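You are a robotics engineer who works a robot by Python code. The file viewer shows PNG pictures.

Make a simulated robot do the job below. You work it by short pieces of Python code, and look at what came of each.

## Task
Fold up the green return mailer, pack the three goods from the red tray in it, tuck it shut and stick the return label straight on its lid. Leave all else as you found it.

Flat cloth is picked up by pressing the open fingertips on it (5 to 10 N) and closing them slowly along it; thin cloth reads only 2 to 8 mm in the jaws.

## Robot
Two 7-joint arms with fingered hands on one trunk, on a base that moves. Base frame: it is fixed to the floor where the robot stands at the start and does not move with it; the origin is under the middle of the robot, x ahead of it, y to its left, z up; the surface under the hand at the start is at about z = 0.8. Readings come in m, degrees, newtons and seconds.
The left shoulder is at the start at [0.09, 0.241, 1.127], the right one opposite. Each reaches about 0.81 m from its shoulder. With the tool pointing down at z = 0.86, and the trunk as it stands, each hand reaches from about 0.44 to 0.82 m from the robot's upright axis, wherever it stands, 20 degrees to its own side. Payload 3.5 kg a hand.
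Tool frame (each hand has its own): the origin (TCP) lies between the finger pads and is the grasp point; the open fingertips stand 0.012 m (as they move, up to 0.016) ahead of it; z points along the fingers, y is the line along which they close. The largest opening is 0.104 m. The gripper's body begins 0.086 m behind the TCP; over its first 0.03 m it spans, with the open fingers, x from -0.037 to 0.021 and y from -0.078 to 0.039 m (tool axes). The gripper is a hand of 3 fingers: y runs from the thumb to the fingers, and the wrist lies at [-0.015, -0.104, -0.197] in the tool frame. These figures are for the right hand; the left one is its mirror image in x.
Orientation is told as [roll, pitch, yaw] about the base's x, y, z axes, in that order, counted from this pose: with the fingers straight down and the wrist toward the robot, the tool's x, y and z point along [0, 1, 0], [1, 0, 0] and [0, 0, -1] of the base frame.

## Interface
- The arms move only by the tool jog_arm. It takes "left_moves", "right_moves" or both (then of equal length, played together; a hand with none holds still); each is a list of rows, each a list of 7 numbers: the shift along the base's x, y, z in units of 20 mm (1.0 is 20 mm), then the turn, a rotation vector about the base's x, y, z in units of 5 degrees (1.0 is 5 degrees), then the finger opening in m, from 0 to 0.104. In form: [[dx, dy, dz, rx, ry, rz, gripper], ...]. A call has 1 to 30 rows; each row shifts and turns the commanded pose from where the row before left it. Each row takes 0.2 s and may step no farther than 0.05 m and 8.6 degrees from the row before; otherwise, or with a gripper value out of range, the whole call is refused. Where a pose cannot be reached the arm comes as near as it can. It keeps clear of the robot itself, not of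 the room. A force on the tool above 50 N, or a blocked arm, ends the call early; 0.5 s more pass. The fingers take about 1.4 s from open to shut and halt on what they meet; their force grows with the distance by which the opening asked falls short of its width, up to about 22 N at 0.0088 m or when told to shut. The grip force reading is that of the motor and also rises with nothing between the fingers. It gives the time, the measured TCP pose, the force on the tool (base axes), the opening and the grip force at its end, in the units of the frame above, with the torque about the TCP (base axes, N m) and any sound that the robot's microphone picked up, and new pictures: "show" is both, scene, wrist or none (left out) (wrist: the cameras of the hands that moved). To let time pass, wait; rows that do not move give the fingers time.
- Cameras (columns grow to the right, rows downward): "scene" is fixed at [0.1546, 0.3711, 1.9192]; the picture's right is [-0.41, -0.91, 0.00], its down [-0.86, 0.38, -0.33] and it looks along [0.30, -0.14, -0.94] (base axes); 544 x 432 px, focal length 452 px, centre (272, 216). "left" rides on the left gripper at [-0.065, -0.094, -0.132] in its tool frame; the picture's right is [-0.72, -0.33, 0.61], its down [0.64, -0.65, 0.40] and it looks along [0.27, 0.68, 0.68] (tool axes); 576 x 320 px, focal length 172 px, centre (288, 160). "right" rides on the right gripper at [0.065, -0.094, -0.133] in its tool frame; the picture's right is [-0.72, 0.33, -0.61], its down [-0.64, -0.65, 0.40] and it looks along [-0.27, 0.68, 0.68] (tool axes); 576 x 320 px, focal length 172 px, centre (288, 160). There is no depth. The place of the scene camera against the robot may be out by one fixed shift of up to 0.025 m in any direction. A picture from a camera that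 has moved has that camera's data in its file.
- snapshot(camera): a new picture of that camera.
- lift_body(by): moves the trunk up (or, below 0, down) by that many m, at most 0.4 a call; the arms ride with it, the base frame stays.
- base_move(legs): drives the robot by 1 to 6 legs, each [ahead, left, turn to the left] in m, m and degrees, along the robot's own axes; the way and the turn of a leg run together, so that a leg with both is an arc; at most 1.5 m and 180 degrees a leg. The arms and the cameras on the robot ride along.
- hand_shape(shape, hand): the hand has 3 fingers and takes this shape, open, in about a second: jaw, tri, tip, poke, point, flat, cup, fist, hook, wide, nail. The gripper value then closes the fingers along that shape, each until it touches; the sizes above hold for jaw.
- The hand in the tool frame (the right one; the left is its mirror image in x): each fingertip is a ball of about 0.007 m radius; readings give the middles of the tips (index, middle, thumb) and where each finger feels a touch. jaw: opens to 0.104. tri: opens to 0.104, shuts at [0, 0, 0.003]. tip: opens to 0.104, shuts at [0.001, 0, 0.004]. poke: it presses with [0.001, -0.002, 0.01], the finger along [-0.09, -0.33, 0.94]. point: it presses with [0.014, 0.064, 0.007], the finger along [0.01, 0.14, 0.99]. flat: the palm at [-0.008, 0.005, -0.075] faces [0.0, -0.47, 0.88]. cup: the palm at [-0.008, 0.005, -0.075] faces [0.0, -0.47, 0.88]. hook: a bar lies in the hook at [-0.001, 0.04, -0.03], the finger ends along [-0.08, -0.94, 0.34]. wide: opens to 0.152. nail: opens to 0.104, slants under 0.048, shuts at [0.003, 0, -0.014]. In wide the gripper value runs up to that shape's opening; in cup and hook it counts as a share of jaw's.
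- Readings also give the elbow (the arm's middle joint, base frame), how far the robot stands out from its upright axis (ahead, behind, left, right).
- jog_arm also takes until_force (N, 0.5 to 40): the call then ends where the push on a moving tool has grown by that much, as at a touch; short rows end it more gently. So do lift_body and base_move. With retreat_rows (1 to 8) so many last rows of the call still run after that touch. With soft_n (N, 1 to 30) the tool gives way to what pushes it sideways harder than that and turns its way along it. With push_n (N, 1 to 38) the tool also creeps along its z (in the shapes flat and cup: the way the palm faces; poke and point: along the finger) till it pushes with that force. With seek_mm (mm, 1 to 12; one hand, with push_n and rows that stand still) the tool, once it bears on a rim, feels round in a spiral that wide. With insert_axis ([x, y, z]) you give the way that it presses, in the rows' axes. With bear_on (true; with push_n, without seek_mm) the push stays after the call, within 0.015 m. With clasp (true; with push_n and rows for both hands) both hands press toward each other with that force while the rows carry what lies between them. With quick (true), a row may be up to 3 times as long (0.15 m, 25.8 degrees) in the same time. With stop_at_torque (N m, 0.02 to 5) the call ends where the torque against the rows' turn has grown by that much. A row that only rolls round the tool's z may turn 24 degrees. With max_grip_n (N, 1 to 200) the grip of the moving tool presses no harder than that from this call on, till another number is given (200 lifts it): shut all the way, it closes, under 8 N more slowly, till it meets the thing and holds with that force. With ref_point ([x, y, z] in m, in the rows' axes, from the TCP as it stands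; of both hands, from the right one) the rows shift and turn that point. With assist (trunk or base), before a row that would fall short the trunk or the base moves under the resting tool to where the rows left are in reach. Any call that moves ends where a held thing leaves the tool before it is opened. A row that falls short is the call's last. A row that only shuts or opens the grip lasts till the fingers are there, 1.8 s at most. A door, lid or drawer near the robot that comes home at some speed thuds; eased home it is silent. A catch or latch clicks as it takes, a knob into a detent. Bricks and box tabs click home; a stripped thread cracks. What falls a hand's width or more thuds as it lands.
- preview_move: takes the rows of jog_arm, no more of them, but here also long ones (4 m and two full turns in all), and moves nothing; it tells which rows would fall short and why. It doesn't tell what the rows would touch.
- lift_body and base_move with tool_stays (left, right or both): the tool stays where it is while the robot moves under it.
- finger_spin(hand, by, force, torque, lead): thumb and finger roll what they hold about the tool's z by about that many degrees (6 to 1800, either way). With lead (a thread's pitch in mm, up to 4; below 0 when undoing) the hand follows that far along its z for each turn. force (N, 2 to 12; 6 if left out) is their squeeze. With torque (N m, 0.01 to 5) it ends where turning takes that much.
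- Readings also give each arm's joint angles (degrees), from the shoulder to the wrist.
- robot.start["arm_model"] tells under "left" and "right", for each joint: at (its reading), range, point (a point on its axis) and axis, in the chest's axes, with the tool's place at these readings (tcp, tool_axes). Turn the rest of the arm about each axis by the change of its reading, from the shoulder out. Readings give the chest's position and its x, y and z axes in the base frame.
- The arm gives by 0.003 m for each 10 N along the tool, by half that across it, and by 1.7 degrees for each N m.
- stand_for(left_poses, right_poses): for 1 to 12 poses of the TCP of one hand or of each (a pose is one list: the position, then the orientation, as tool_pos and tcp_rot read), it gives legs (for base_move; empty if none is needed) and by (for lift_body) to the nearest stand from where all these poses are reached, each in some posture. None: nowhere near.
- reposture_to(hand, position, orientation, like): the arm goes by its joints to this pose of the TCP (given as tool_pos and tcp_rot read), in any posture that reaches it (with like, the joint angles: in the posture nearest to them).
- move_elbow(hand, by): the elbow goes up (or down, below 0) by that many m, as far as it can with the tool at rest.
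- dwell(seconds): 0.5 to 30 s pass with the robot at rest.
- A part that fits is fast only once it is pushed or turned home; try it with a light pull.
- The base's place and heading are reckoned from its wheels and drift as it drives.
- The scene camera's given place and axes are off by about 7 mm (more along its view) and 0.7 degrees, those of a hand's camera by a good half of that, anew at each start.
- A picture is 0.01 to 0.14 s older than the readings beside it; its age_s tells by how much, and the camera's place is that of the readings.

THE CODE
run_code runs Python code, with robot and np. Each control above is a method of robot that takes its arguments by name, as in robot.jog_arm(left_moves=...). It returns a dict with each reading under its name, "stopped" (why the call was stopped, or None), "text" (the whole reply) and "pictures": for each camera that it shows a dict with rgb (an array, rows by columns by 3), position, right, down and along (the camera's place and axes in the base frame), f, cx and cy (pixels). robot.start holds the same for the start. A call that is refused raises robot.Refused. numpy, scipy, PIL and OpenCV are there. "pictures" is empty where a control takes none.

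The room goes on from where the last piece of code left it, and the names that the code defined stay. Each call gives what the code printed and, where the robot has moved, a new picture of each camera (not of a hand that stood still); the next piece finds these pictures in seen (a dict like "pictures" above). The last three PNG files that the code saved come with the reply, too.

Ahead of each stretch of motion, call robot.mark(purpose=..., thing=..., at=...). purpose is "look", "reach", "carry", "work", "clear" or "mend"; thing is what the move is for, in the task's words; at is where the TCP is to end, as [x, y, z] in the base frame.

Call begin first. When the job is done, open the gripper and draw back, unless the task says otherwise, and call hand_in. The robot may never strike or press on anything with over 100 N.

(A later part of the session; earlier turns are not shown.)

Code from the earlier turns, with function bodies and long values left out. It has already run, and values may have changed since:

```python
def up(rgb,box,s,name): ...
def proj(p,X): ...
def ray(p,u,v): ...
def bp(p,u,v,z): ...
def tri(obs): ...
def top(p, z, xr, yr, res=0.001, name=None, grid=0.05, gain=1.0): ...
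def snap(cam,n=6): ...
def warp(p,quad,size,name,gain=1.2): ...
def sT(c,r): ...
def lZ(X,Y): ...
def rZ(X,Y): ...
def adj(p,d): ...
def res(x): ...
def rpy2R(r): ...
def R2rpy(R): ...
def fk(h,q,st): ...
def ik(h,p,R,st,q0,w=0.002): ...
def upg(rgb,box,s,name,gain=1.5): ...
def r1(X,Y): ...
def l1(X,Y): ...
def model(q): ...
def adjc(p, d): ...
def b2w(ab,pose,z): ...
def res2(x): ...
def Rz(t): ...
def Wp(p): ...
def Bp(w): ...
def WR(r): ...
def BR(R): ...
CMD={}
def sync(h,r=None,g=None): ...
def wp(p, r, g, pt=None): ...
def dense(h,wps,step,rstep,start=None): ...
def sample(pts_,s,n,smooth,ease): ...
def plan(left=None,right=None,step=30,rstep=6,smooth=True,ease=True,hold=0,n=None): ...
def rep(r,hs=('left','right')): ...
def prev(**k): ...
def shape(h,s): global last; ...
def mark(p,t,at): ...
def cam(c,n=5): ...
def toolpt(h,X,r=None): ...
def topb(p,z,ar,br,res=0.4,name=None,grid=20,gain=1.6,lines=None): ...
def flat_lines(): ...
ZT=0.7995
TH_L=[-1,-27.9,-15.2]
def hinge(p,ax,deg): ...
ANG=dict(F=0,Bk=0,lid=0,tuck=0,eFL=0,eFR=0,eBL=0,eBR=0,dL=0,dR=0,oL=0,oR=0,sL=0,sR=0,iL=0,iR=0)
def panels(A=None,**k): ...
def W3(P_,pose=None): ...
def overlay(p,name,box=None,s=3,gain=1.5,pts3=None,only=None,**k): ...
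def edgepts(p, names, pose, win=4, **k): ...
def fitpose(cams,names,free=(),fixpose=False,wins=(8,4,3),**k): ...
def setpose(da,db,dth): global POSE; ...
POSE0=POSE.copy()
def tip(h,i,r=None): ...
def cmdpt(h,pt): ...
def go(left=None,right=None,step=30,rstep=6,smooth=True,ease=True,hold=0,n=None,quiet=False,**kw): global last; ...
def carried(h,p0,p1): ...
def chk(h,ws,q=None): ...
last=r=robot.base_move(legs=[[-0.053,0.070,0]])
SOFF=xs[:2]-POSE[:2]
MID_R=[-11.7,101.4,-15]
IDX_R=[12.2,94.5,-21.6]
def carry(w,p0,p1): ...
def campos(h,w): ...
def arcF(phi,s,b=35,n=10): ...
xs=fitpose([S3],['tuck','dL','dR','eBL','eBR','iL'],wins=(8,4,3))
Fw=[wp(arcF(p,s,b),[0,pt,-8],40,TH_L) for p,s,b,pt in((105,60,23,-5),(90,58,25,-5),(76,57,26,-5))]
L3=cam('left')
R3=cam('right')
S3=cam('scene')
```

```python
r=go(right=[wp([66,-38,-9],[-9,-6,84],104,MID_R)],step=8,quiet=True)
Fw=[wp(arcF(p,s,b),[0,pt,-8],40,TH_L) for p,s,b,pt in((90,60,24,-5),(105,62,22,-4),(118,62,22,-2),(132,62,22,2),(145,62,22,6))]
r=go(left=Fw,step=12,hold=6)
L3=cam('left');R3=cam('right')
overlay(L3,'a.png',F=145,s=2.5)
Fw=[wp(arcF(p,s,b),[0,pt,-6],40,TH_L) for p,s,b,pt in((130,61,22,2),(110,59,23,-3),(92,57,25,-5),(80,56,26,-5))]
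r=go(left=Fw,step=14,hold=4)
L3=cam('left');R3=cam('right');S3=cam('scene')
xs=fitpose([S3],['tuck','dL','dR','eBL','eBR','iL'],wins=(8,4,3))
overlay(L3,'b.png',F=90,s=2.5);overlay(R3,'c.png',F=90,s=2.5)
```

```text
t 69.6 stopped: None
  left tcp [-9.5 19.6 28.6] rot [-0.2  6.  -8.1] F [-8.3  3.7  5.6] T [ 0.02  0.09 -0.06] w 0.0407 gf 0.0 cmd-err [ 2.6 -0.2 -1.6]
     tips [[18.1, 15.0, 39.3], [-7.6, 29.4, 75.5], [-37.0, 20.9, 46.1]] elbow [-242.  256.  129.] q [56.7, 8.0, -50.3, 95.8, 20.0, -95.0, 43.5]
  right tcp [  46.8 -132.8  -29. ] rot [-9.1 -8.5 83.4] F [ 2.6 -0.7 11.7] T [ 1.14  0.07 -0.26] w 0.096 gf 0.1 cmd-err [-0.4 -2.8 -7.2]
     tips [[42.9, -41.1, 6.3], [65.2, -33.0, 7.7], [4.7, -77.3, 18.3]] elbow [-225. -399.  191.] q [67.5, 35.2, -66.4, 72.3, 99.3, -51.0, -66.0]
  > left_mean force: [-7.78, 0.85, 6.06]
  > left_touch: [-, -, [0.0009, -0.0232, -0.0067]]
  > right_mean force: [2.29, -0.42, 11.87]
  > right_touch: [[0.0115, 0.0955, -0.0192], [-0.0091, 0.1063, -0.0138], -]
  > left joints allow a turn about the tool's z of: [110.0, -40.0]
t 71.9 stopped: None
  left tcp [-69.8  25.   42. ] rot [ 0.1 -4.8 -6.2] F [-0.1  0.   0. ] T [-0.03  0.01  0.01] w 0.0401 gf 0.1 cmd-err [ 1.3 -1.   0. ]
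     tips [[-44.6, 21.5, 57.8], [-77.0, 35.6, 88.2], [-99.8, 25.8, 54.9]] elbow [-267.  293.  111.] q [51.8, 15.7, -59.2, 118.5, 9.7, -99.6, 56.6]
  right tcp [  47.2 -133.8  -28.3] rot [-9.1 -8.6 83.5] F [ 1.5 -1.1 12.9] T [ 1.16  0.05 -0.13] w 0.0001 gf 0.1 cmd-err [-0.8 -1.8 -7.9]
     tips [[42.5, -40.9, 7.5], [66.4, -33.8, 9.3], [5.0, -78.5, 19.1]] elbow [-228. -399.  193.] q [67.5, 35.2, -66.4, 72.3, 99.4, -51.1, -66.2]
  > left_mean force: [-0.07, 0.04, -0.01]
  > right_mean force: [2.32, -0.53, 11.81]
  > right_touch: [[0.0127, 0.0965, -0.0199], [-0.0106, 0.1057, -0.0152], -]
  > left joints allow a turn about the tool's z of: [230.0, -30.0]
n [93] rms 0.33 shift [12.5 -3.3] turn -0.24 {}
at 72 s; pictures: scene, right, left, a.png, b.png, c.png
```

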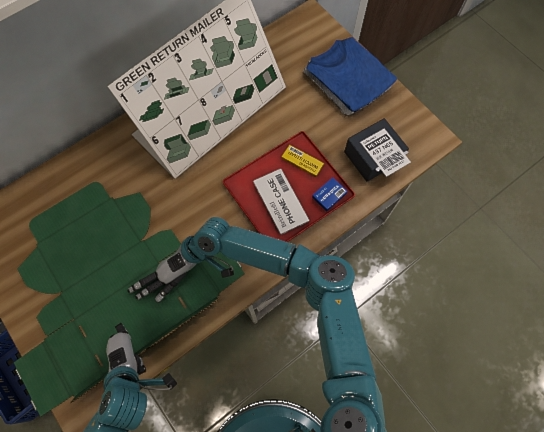

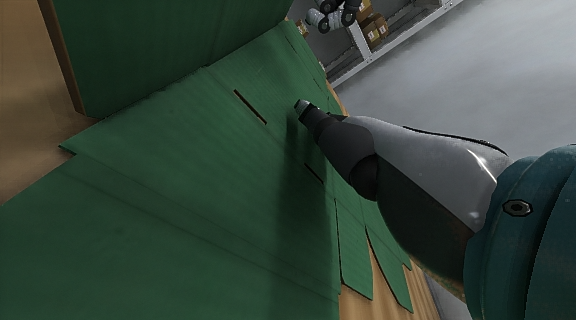

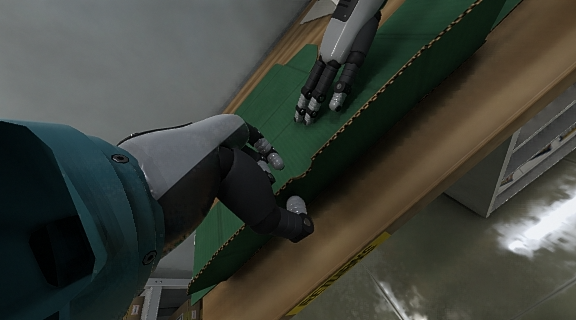

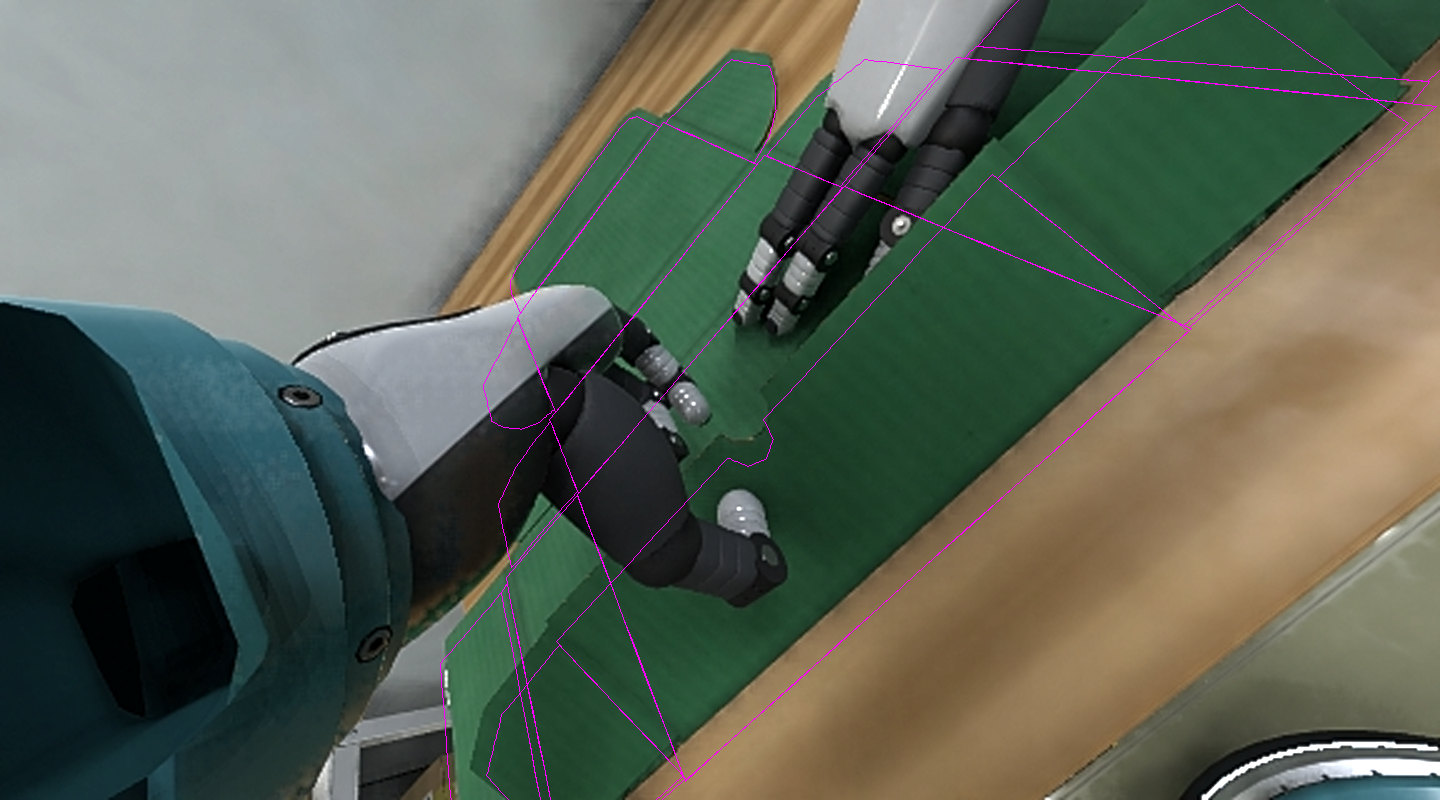

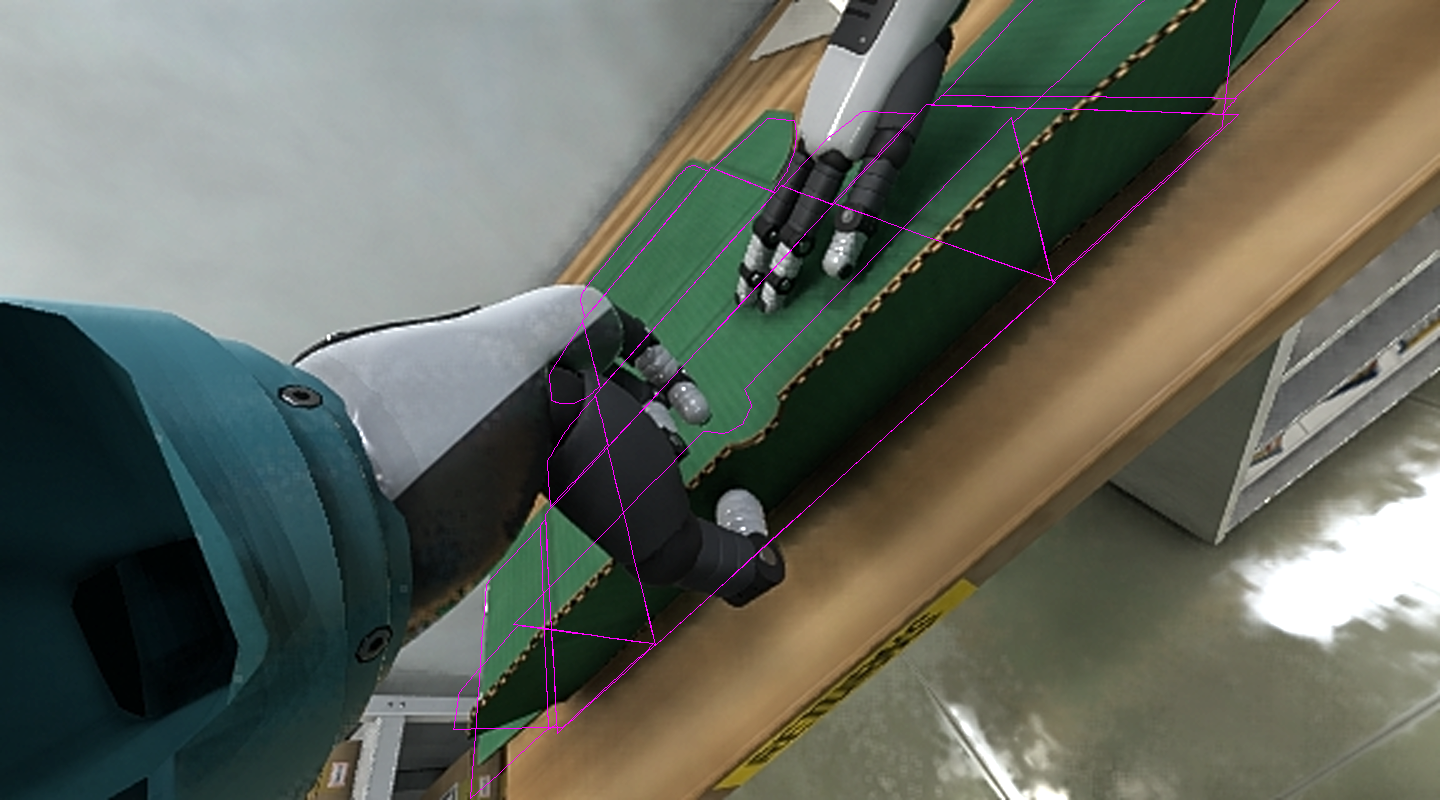

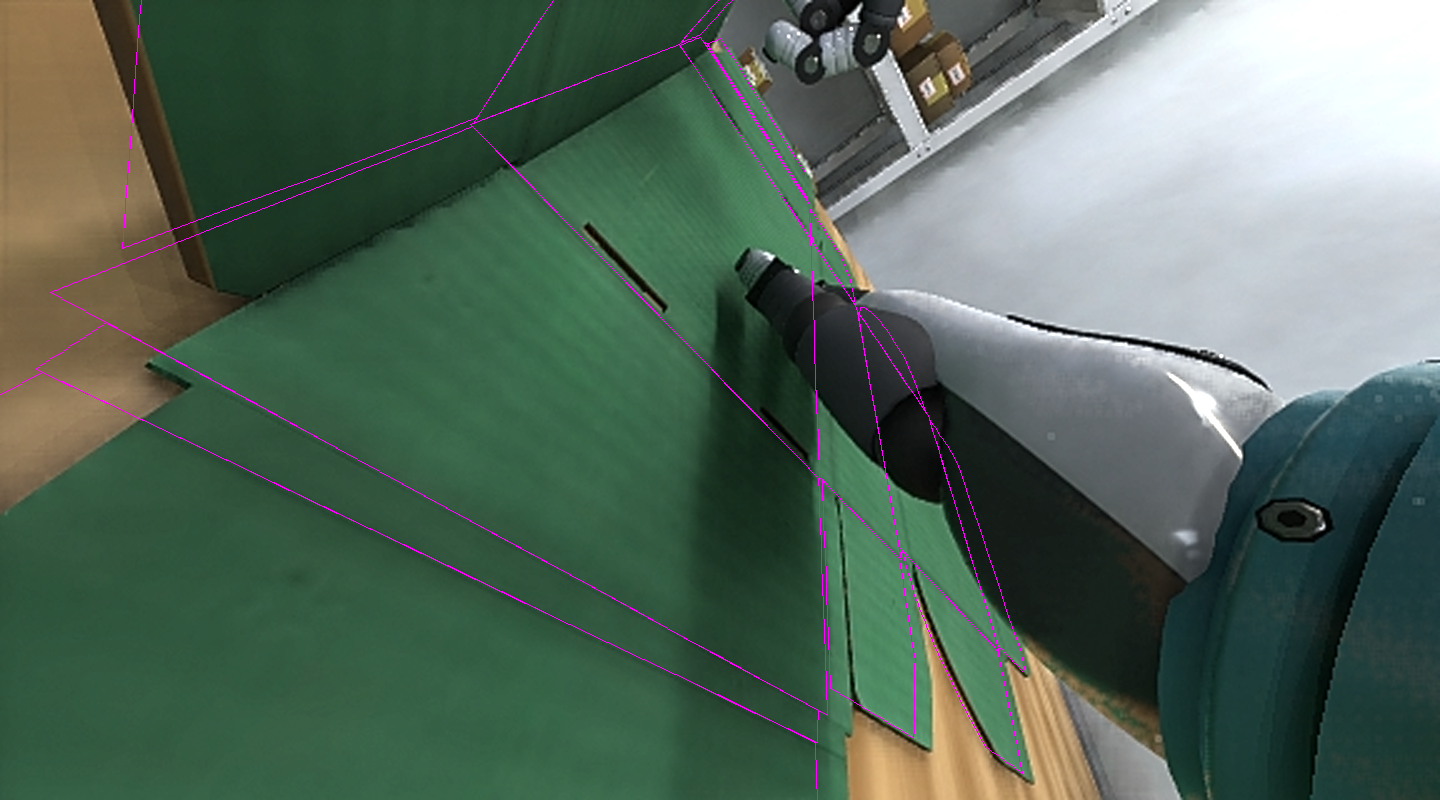

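```python
POSE=np.r_[xs[:2]-SOFF,xs[2]]
def pxray(p,u,v):
    o,d=ray(p,u,v);return Bp(o),Rz(-POSE[2])@d
def hingeang(p,uv,p0,ax,e0,e1,rad):
    # angle of a line parallel to the hinge axis, at distance rad, seen at pixel uv
    o,d=pxray(p,*uv);o=o-np.array(p0,float);o2=np.array([o@e0,o@e1]);d2=np.array([d@e0,d@e1]);A=d2@d2;B=2*o2@d2;C_=o2@o2-rad**2
    D_=max(B*B-4*A*C_,0);return [np.round([np.degrees(np.arctan2(*(o2+t*d2)[::-1])),(o+t*d)@ax],1) for t in((-B-np.sqrt(D_))/2/A,(-B+np.sqrt(D_))/2/A)]
ea,eb,ez=np.eye(3)
for uv in((900,285),(1100,95),(600,578)): print(hingeang(L3,np.array(uv)/2.5,(-78,0,2),eb,-ea,ez,75))
overlay(L3,'a.png',F=70,s=2.5);overlay(R3,'b.png',F=70,s=2.5);overlay(S3,'c.png',F=70,box=(0,170,290,432),s=4.5)
```

```text
[array([ 70.6, -62.7]), array([-160.2,  -98.3])]
[array([  69.6, -129.1]), array([-158.2, -233.1])]
[array([71. , 74.8]), array([-160.9,  176.7])]
at 72 s; pictures: a.png, b.png, c.png
```

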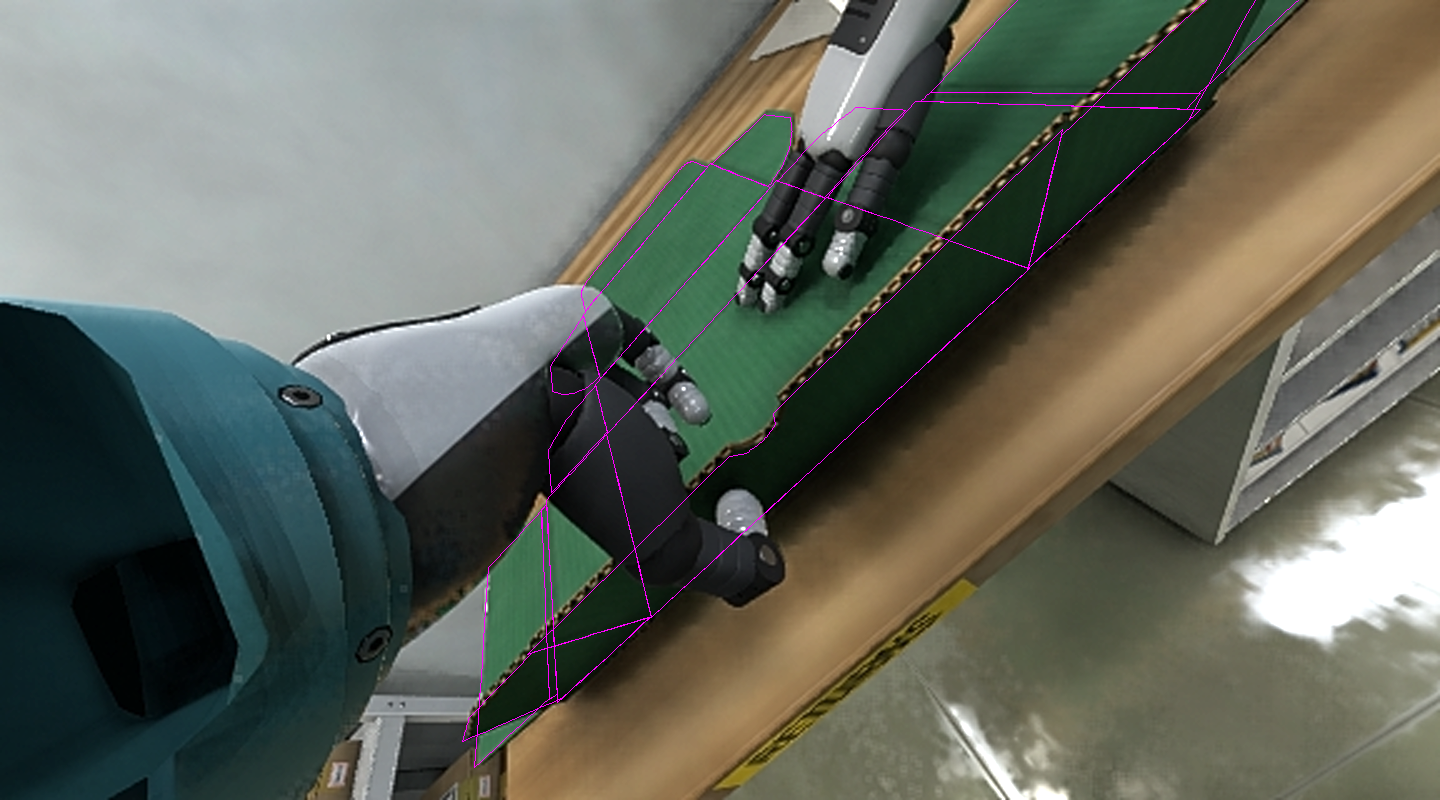

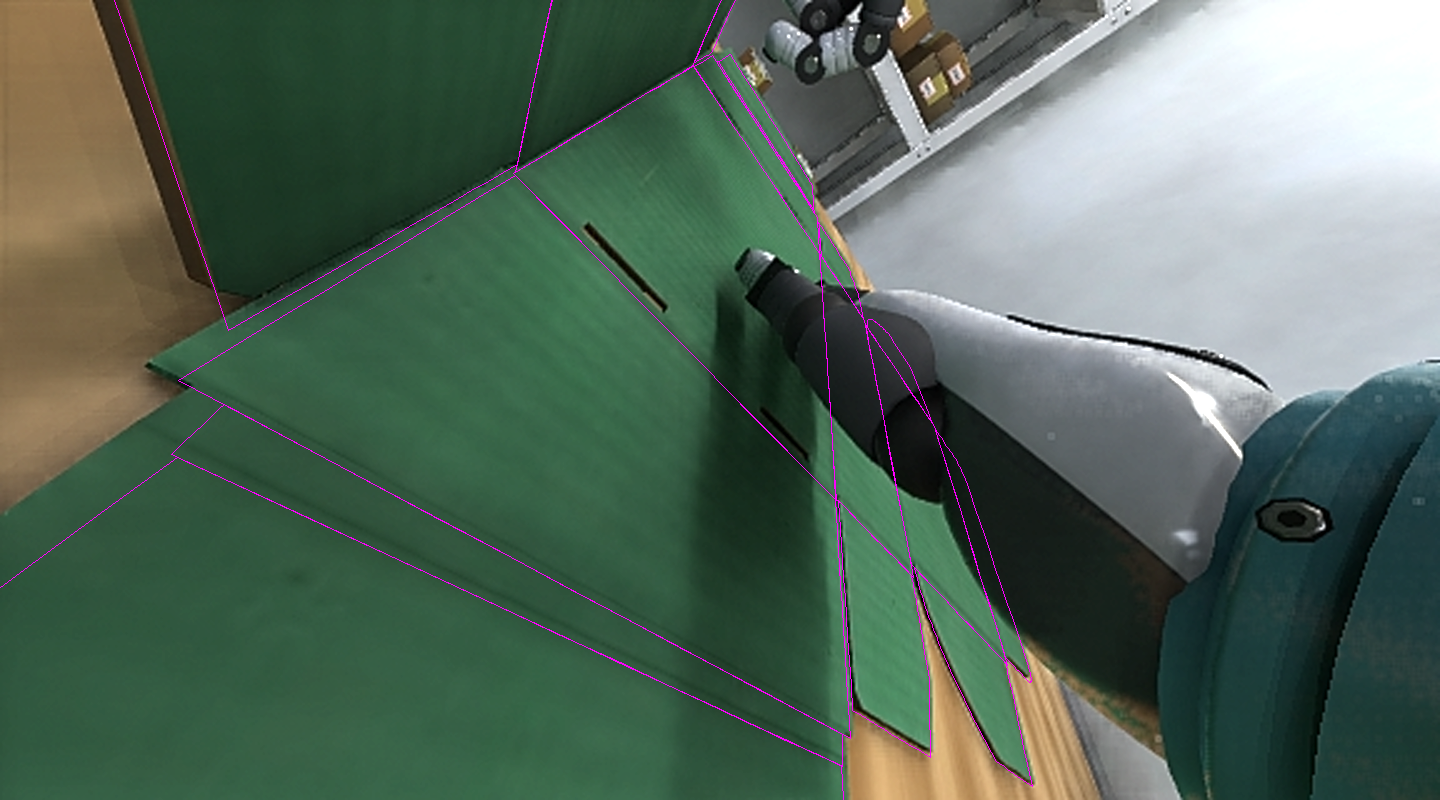

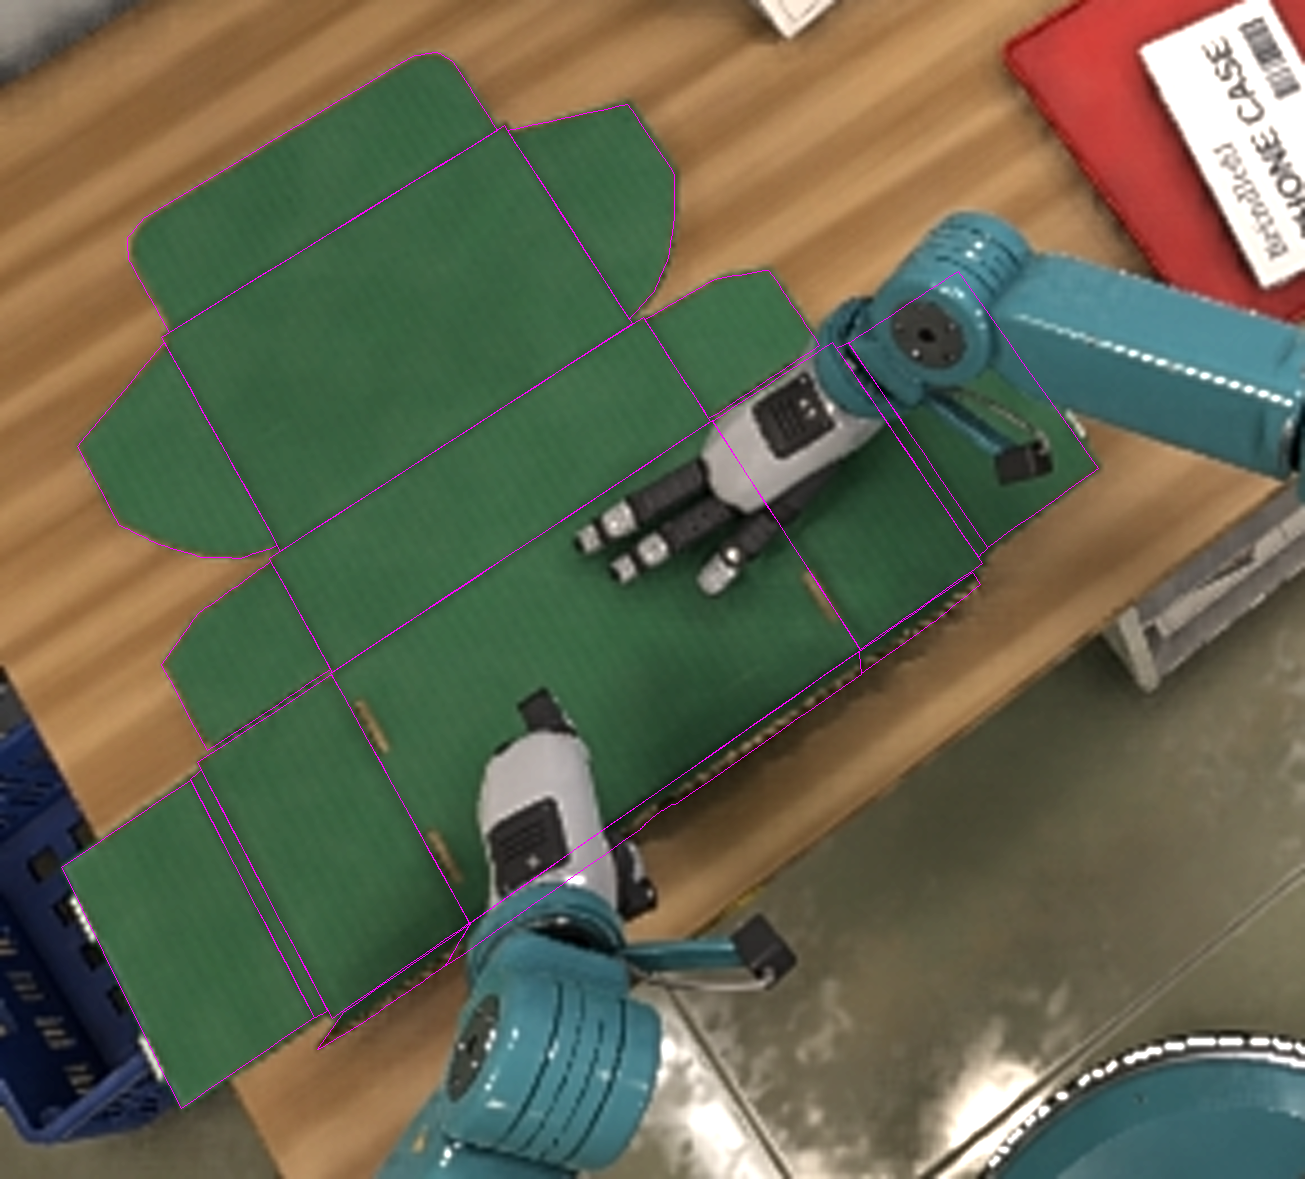

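```python
ANG['F']=70
def robxy(r=None):
    r=r or last;x,y,h=r['robot x, y, heading'];return np.round(Bp([x,y,ZT])[:2]),round(h-np.degrees(POSE[2]),1)
print(robxy())
def arcB(phi,s,b,n=9):
    t=np.radians(phi);return [78+s*np.cos(t)+n*np.sin(t),b,2+s*np.sin(t)-n*np.cos(t)]
def trailer(da,db,pin=(-95,25)):
    # pose of the blank after its pinch point has been moved by (da,db), the tuck end trailing
    p=np.array(pin,float);T=np.array([376.,0]);L=np.linalg.norm(T-p);a0=np.arctan2(*(T-p)[::-1])
    for i in range(50):
        p=p+np.array([da,db])/50;T=p+(T-p)/np.linalg.norm(T-p)*L
    dth=np.arctan2(*(T-p)[::-1])-a0;c=p-Rz(dth)[:2,:2]@np.array(pin,float)
    return np.r_[POSE[:2]+Rz(POSE[2])[:2,:2]@c/1000,POSE[2]+dth]
sv=POSE.copy()
for da,db in((-60,40),):
    POSE=trailer(da,db);print('turn',np.degrees(POSE[2]-POSE0[2]),robxy())
    cs=W3([[-71,-279,0],[-78,-119,0],[-78,119,0],[-71,279,0],[71,279,0],[273,-177,0],[376,-100,0]]);p2=POSE;POSE=POSE0;print([np.round(Bp(c)[:2]).tolist() for c in cs]);POSE=p2
    chk('right',[wp([228,-200,12],[0,-15,60],104,IDX_R)]+[wp(arcB(p,150,-147),[0,pt,yw],104,IDX_R) for p,pt,yw in((8,-15,60),(30,-15,65),(60,-15,75),(90,-15,85),(120,-15,90),(145,-15,90))])
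    chk('left',[wp([-97,25,115],[0,-15,-8],3,[0,0,-14]),wp([-97,25,58],[0,-15,-8],3,[0,0,-14]),wp([-5,55,12],[0,0,-60],3),wp([-40,70,12],[0,-10,-50],3)])
    POSE=sv.copy()
```

```text
(array([-563.,  -11.]), np.float64(1.8))
turn -5.9476213127198365 (array([-496.,  -81.]), np.float64(6.0))
[[-189.0, -166.0], [-179.0, -6.0], [-155.0, 231.0], [-131.0, 389.0], [10.0, 374.0], [164.0, -100.0], [274.0, -34.0]]
right [ 196. -280.  -33.] [  0. -15.  60.] q [ 68.  34. -55.  42. 111. -53. -73.] err 0.0 elbow [-139. -436.  196.] wrist [ 133. -419.  130.]
right [ 196. -227.  -31.] [  0. -15.  60.] q [ 68.  31. -58.  48. 107. -48. -65.] err 0.0 elbow [-135. -423.  192.] wrist [ 133. -366.  132.]
right [ 187. -230.   24.] [  0. -15.  65.] q [ 72.  36. -59.  55. 107. -54. -61.] err 0.0 elbow [-133. -443.  215.] wrist [ 137. -374.  187.]
right [ 150. -233.   82.] [  0. -15.  75.] q [ 76.  42. -58.  65. 110. -64. -61.] err 0.0 elbow [-140. -470.  236.] wrist [ 126. -384.  246.]
right [  92. -233.  107.] [  0. -15.  85.] q [ 74.  48. -57.  79. 114. -69. -61.] err 0.0 elbow [-160. -500.  242.] wrist [  93. -386.  270.]
right [  23. -233.   91.] [  0. -15.  90.] q [ 67.  57. -57.  95. 116. -64. -60.] err 0.0 elbow [-197. -535.  238.] wrist [  38. -385.  255.]
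right [ -28. -233.   50.] [  0. -15.  90.] q [ 59.  64. -59. 106. 115. -55. -61.] err 0.0 elbow [-231. -558.  234.] wrist [ -12. -385.  214.]
left [-93.  24. 101.] [  0. -15.  -8.] q [  73.   32.  -80.  144.   19. -103.   79.] err 4.8 elbow [-210.  326.  203.] wrist [-235.   55.  268.]
left [-93.  24.  44.] [  0. -15.  -8.] q [ 66.  35. -89. 141.   5. -94.  81.] err 0.0 elbow [-236.  339.  178.] wrist [-242.   61.  208.]
left [-5. 55. 12.] [  0.   0. -60.] q [ 74.  40. -77. 103.  74. -53.  -8.] err 0.0 elbow [-230.  362.  221.] wrist [-44. 153. 209.]
left [-40.  70.  12.] [  0. -10. -50.] q [ 62.  52. -71. 118.  57. -43.   9.] err 0.0 elbow [-292.  402.  204.] wrist [-117.  185.  188.]
at 72 s; pictures: none, as the robot has not moved
```

```python
PN_L=[-3,0,-14]
oI=[-5,-15,60]
Lw=[wp([-98.5,26,57.5],[0,-14,-5],36,PN_L)]
Llift=[wp([-104,26,100],[0,-11,-8],0,PN_L),wp([-119,26,145],[0,-8,-10],0,PN_L)]
Rw=[wp([55,-55,35],[-8,-8,82],104,MID_R),wp([140,-185,40],[-5,-13,66],104,IDX_R),wp([186,-212,16],oI,104,IDX_R)]
chk('left',Lw+Llift);chk('right',Rw)
m,_=plan(left=Lw+Llift,right=Rw,step=25);print(robot.preview_move(**m)['text'])
```

```text
left [-95.  29.  44.] [ -0. -14.  -5.] q [ 48.  19. -65. 125.  -2. -98.  61.] err 0.0 elbow [-299.  308.  100.] wrist [-242.   57.  210.]
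left [-101.   29.   86.] [  0. -11.  -8.] q [  53.   17.  -60.  129.    7. -105.   57.] err 0.0 elbow [-278.  300.  116.] wrist [-238.   63.  260.]
left [-117.   29.  131.] [  0.  -8. -10.] q [  58.   13.  -54.  132.   16. -114.   54.] err 0.0 elbow [-256.  282.  134.] wrist [-243.   66.  312.]
right [  32. -151.    5.] [-8. -8. 82.] q [ 70.  40. -66.  77. 100. -54. -61.] err 0.0 elbow [-242. -416.  209.] wrist [   1. -279.  186.]
right [ 117. -271.   -1.] [ -5. -13.  66.] q [ 74.  33. -56.  38. 110. -61. -81.] err 0.0 elbow [-219. -387.  218.] wrist [  56. -403.  168.]
right [ 155. -293.  -28.] [ -5. -15.  60.] q [ 78.  22. -50.  11. 111. -58. -96.] err 9.4 elbow [-193. -336.  229.] wrist [  60. -414.  138.]
right hand would fall short: row 9, 10 (row 9: the arm is stretched; short by 0.008 m and 1.0 degrees; the last pose is in reach with the trunk moved by -0.1 m; with assist the robot looks for a place from which the rows are in reach)
left fingertips at the last pose, as now bent (base frame): [[0.341, 0.629, 0.948], [0.306, 0.637, 0.976], [0.287, 0.626, 0.941]]
right fingertips at the last pose, as now bent (base frame): [[0.662, 0.457, 0.818], [0.688, 0.459, 0.819], [0.619, 0.426, 0.828]]
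at 72 s; pictures: scene
```

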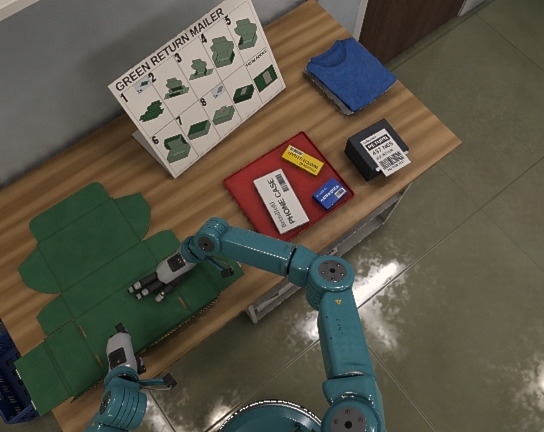

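```python
PULL=52
oI=[-5,-15,52]
Llift=[wp([-110,26,100],[0,-13,-9],0,PN_L),wp([-79-PULL,26,145],[0,-11,-12],0,PN_L)]
Rw0=[wp([58,-50,32],[-8,-8,82],104,MID_R),wp([105,-140,45],[-6,-11,68],104,IDX_R)]
Rw=[wp([150,-205,40],[-5,-14,56],104,IDX_R),wp([222-PULL,-212,14],oI,104,IDX_R)]
chk('left',Llift);chk('right',Rw+[wp([226-PULL,-150,11],oI,104,IDX_R)])
m,_=plan(left=Lw+Llift,right=Rw0+Rw,step=25);t=robot.preview_move(**m)['text'];print(t)
if 'short' not in t:
    mark("reach","green return mailer: pinch the front wall",Lw[-1])
    r=go(left=Lw,right=Rw0,step=25,quiet=True)
    w=list(CMD['left']);w[2]=0.0
    r=go(left=[w],n=1,hold=1,max_grip_n=14)
    L3=cam('left');upg(L3['rgb'],(200,100,420,280),4,'a.png',1.8)
```

```text
left [-106.   28.   86.] [  0. -13.  -9.] q [  52.   18.  -61.  131.    5. -103.   57.] err 0.0 elbow [-282.  306.  114.] wrist [-248.   66.  255.]
left [-128.   28.  131.] [  0. -11. -12.] q [  57.   15.  -56.  136.   13. -113.   55.] err 0.0 elbow [-262.  291.  130.] wrist [-262.   72.  305.]
right [ 113. -285.   -3.] [ -5. -14.  56.] q [ 68.  41. -57.  54. 108. -50. -67.] err 0.0 elbow [-248. -424.  208.] wrist [  28. -407.  164.]
right [ 128. -288.  -30.] [ -5. -15.  52.] q [ 67.  37. -55.  45. 109. -47. -71.] err 0.0 elbow [-240. -404.  197.] wrist [  33. -407.  134.]
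right [ 132. -226.  -33.] [ -5. -15.  52.] q [ 68.  33. -60.  51. 103. -40. -61.] err 0.0 elbow [-233. -388.  192.] wrist [  37. -345.  131.]
every row is in reach
left fingertips at the last pose, as now bent (base frame): [[0.329, 0.625, 0.949], [0.293, 0.635, 0.976], [0.275, 0.624, 0.94]]
right fingertips at the last pose, as now bent (base frame): [[0.646, 0.454, 0.816], [0.672, 0.452, 0.817], [0.6, 0.429, 0.826]]
t 76.1 stopped: None
  left tcp [-94.6  28.2  42.6] rot [ -0.1 -14.1  -5.1] F [-0.8  0.1  0.2] T [ 0.02  0.02 -0.04] w 0.0001 gf 14.4 cmd-err [-0.3  0.5  1.3]
     tips [[-95.2, 24.4, 56.6], [-109.8, 38.4, 92.4], [-109.8, 26.5, 54.8]] elbow [-300.  306.  100.] q [48.0, 18.7, -64.5, 125.1, -2.6, -97.4, 60.8]
  right tcp [  83.1 -226.1    6.7] rot [ -6.  -11.   68.2] F [ 0.6 -0.2  0.4] T [ 0.02 -0.01  0.  ] w 0.0959 gf 0.0 cmd-err [ 2.  -1.7  0.4]
     tips [[103.2, -137.8, 48.0], [128.2, -136.1, 46.2], [58.0, -164.8, 58.7]] elbow [-244. -422.  211.] q [69.0, 40.8, -59.1, 64.3, 103.3, -54.0, -63.9]
  > left_mean force: [0.09, -0.06, 0.05]
  > left_touch: [[-0.0012, -0.0029, -0.0101], [0.009, -0.0043, -0.034], [-0.0021, -0.006, -0.0168]]
  > right_mean force: [-0.06, 0.19, 0.04]
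  > left joints allow a turn about the tool's z of: [260.0, -50.0]
at 76 s; pictures: scene, right, left, a.png
```

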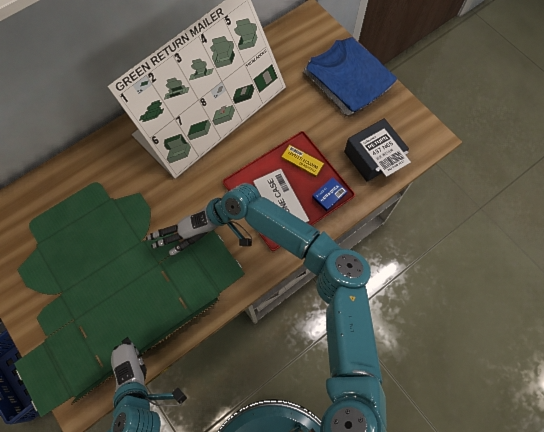

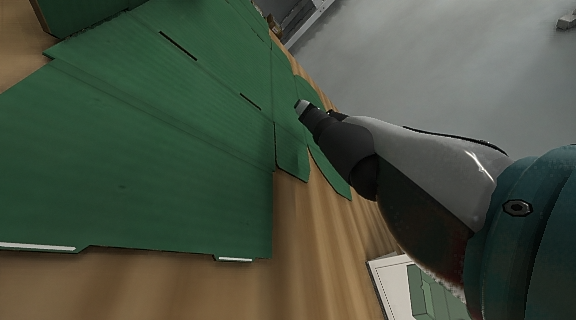

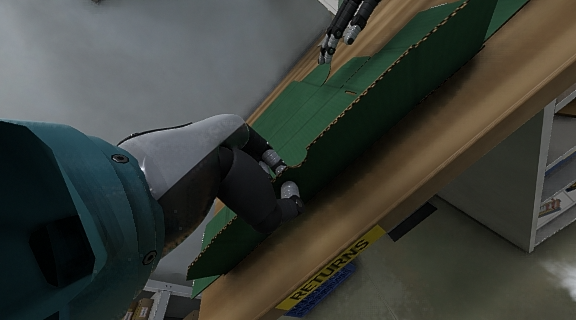

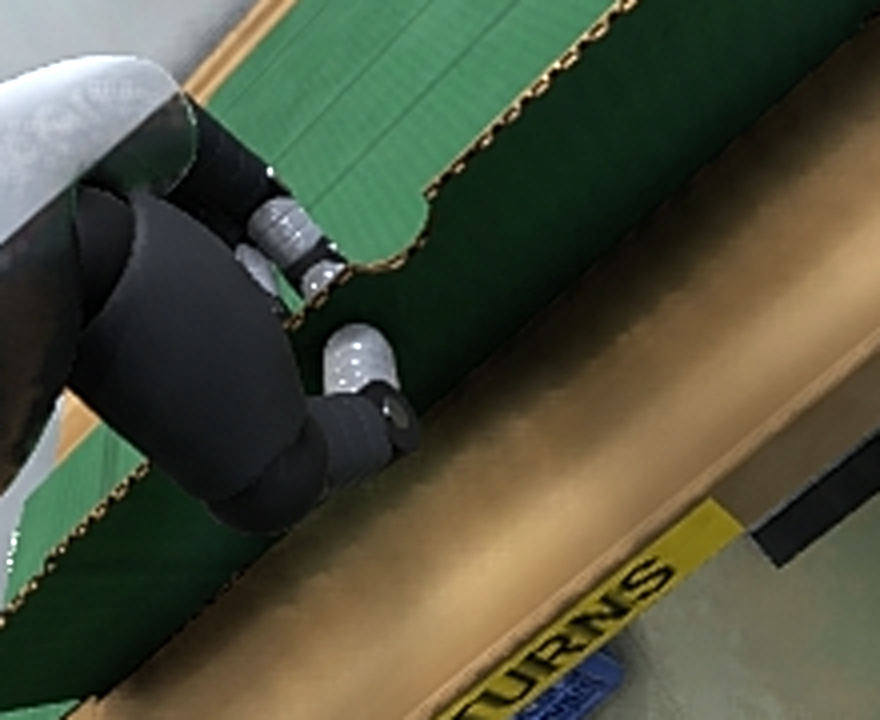

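```python
mark("reach","green return mailer: under the lid's right flap",Rw[-1])
r=go(right=Rw,step=22,quiet=True)
mark("work","green return mailer: tilt it up by the front wall",Llift[-1])
r=go(left=Llift,step=12,hold=2)
L3=cam('left');R3=cam('right');S3=cam('scene')
setpose(-PULL,0,0)
_panels=panels
def panels(A=None,**k):
    A=dict(A or ANG);A.update(k);out=_panels(A)
    T=hinge((376,0,0),(0,1,0),A.get('tilt',0))
    if A.get('tilt',0): out={n:(T[:3,:3]@p.T).T+T[:3,3] for n,p in out.items()}
    return out
ANG['tilt']=0
xs=fitpose([S3],['tuck','dL','dR','eBL','eBR','iR'],free=('tilt',),tilt=10.8)
overlay(R3,'a.png',tilt=10.8,s=2.2);overlay(S3,'b.png',tilt=10.8,box=(0,150,320,432),s=3.5)
```

```text
t 80.3 stopped: None
  left tcp [-128.7   27.5  130.8] rot [  0.2 -11.1 -12. ] F [-0.6  1.1 -1. ] T [ 0.03 -0.01  0.05] w 0.0001 gf 14.0 cmd-err [0.9 0.9 0.5]
     tips [[-129.0, 23.5, 144.7], [-139.1, 38.7, 188.0], [-142.4, 27.8, 142.9]] elbow [-260.  287.  129.] q [56.4, 14.2, -56.4, 135.7, 12.4, -113.4, 54.2]
  right tcp [ 126.7 -288.3  -31.4] rot [ -5.  -14.9  52.1] F [0.6 0.4 0.4] T [-0.02  0.    0.02] w 0.0959 gf 0.0 cmd-err [ 1.4 -0.1  1.2]
     tips [[168.9, -211.7, 16.1], [193.5, -216.8, 14.6], [117.9, -225.9, 24.5]] elbow [-239. -408.  194.] q [66.6, 36.9, -54.8, 46.2, 108.4, -46.7, -70.8]
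  > left_mean force: [-0.31, 0.02, -0.63]
  > left_touch: [[-0.0085, -0.0022, -0.0083], [0.0095, -0.005, -0.034], [-0.0005, -0.0062, -0.0134]]
  > right_mean force: [0.05, -0.01, 0.13]
  > left joints allow a turn about the tool's z of: [250.0, 0.0]
n [115] rms 0.28 shift [ 2.6 -6.7] turn -2.25 {'tilt': np.float64(10.5)}
at 80 s; pictures: scene, right, left, a.png, b.png
```

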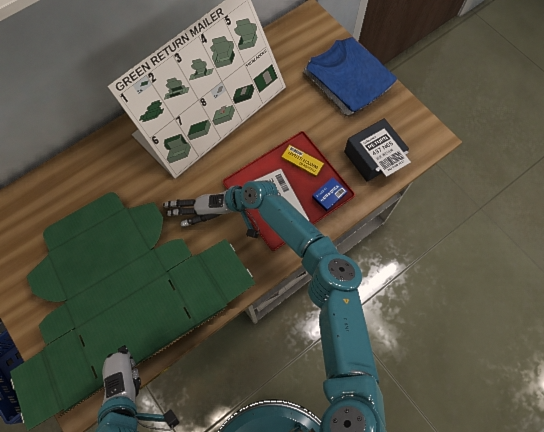

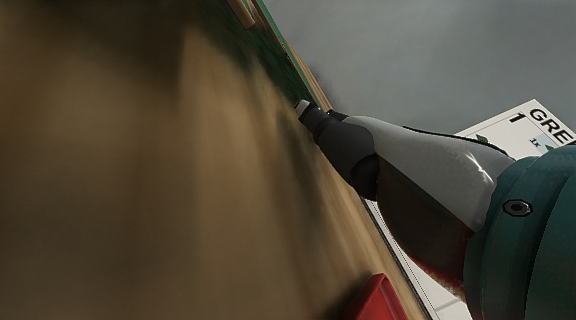

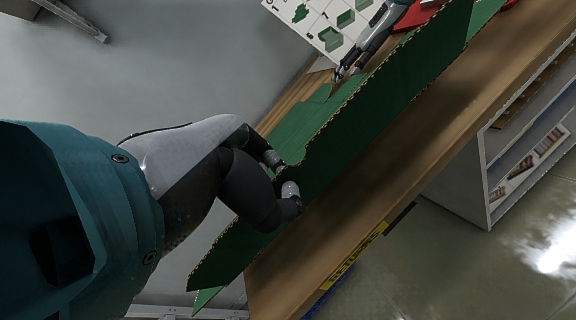

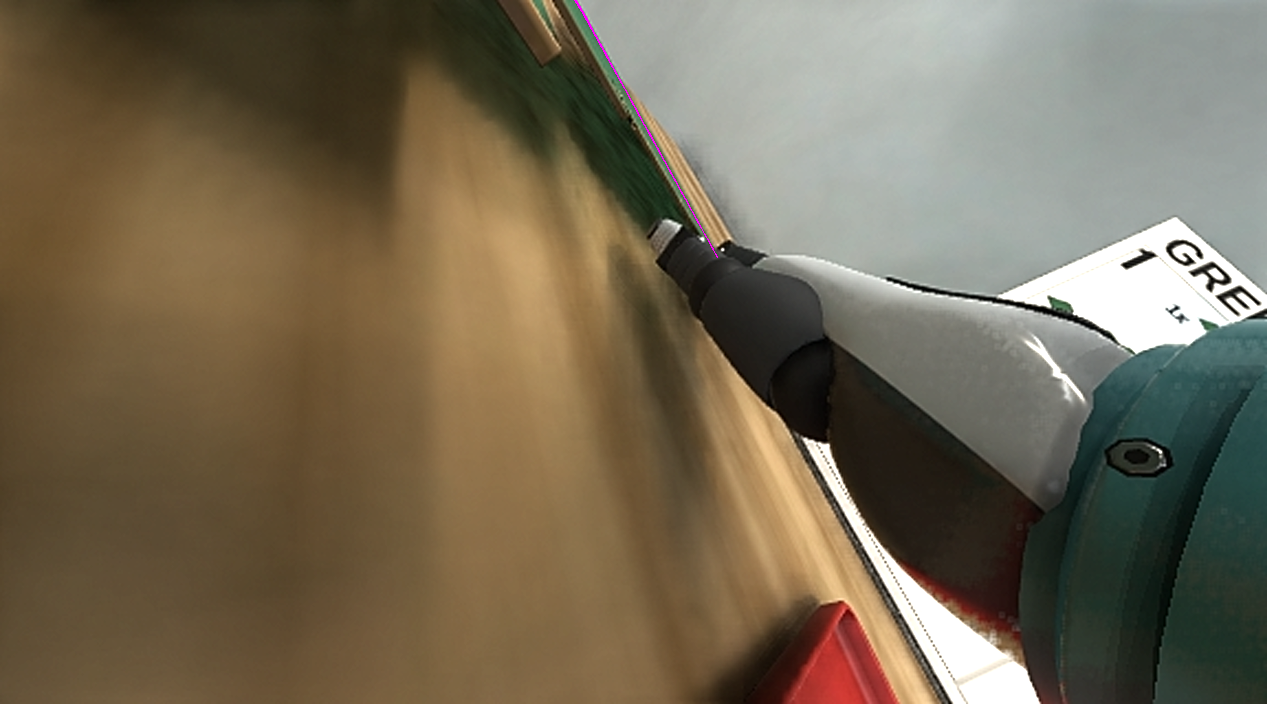

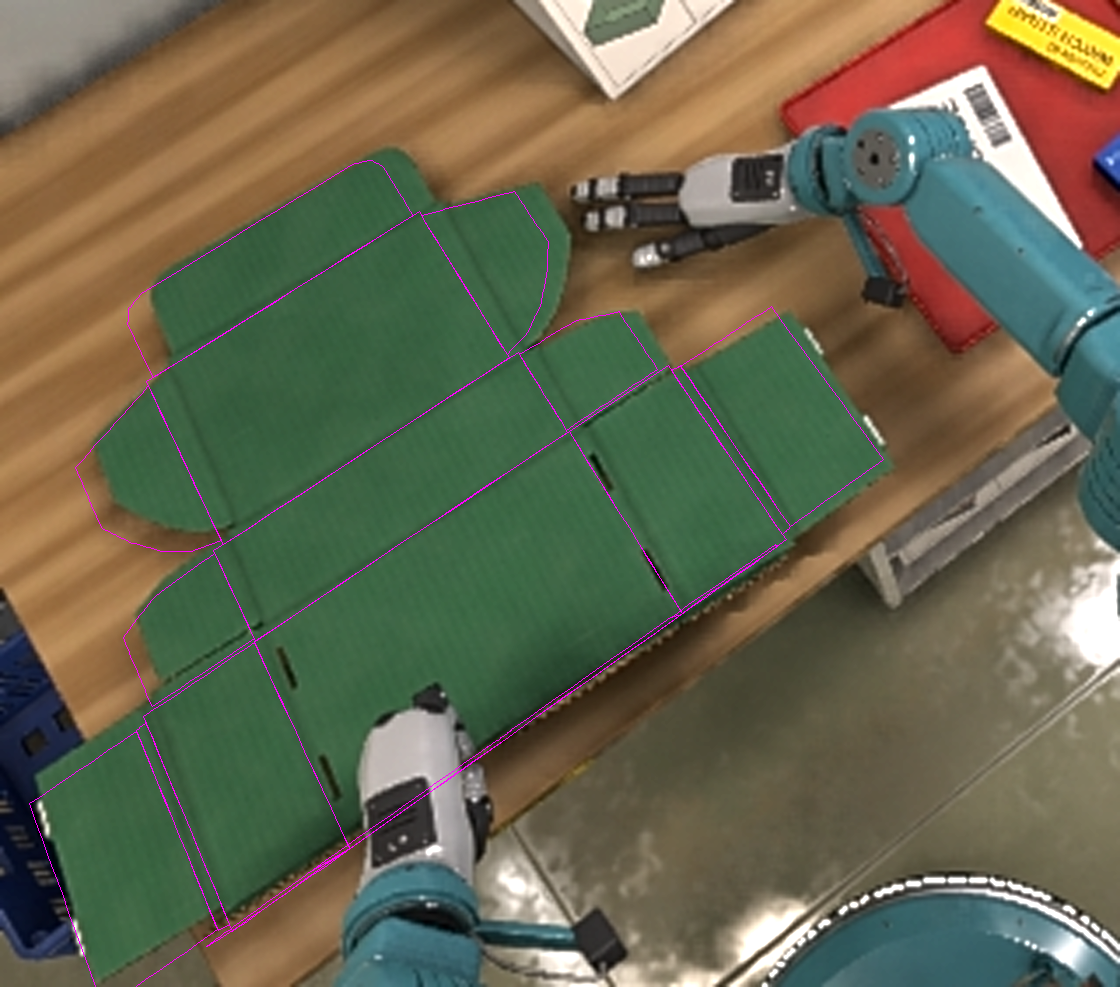

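```python
POSE=np.r_[xs[:2]-SOFF,xs[2]]
c=cmdpt('left',PN_L);print(c,cmdpt('right',IDX_R),BR(CMD['left'][1]))
oI=[-5,-17,60]
Rw=[wp([214,-185,10.5],oI,104,IDX_R),wp([215,-158,10],oI,104,IDX_R)]
chk('right',Rw)
mark("reach","green return mailer: under the lid's right flap",Rw[-1])
r=go(right=Rw,step=10,quiet=True)
ol=BR(CMD['left'][1])
Lw=[wp([c[0]-11,c[1],100],[0,-13,ol[2]+1],0,PN_L),wp([c[0]-19.5,c[1],57.5],[0,-15,ol[2]+2],0,PN_L)]
mark("work","green return mailer: set the base down",Lw[-1])
r=go(left=Lw,step=12,hold=2)
R3=cam('right');S3=cam('scene')
xs=fitpose([S3],['iL','iR'],wins=(6,4,3))
overlay(S3,'b.png',Bk=8,box=(0,150,320,432),s=3.5)
```

```text
[-83.47134847  28.23530386 145.        ] [ 226.63780274 -197.76760395   14.        ] [ 1.59027734e-15 -1.10000000e+01 -9.75066545e+00]
right [ 184. -265.  -37.] [ -5. -17.  60.] q [ 67.  33. -52.  38. 112. -53. -82.] err 0.0 elbow [-167. -391.  193.] wrist [ 103. -401.  122.]
right [ 185. -238.  -37.] [ -5. -17.  60.] q [ 67.  32. -53.  42. 111. -49. -78.] err 0.0 elbow [-167. -386.  189.] wrist [ 104. -374.  121.]
t 84.1 stopped: None
  left tcp [-98.9  28.6  43.3] rot [  0.1 -15.   -7.9] F [0.6 0.2 1.5] T [-0.02 -0.02  0.08] w 0.0001 gf 14.1 cmd-err [-0.1  2.2  0.7]
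     tips [[-99.6, 24.9, 58.2], [-114.8, 39.2, 99.8], [-113.4, 28.0, 54.5]] elbow [-280.  313.   91.] q [45.0, 21.9, -69.4, 135.2, -5.9, -99.6, 60.8]
  right tcp [ 184.7 -238.3  -37. ] rot [ -5.  -17.   59.9] F [0.1 0.3 0. ] T [-0.04 -0.01  0.05] w 0.0001 gf 0.1 cmd-err [ 0.3  0.2 -0.2]
     tips [[216.4, -158.0, 12.8], [240.7, -160.8, 13.7], [166.5, -179.5, 20.4]] elbow [-171. -385.  188.] q [66.5, 31.8, -52.4, 41.7, 110.1, -49.6, -78.1]
  > left_mean force: [0.14, -0.05, 1.08]
  > left_touch: [[-0.0087, -0.0012, -0.0078], [0.0092, -0.0046, -0.0344], [-0.0013, -0.0064, -0.0127]]
  > right_mean force: [-0.49, -0.29, -1.14]
  > right_touch: [[0.0114, 0.0974, -0.0328], -, -]
  > left joints allow a turn about the tool's z of: [280.0, -40.0]
n [47] rms 0.88 shift [-3.1  2.2] turn 2.59 {}
at 84 s; pictures: scene, right, left, b.png
```

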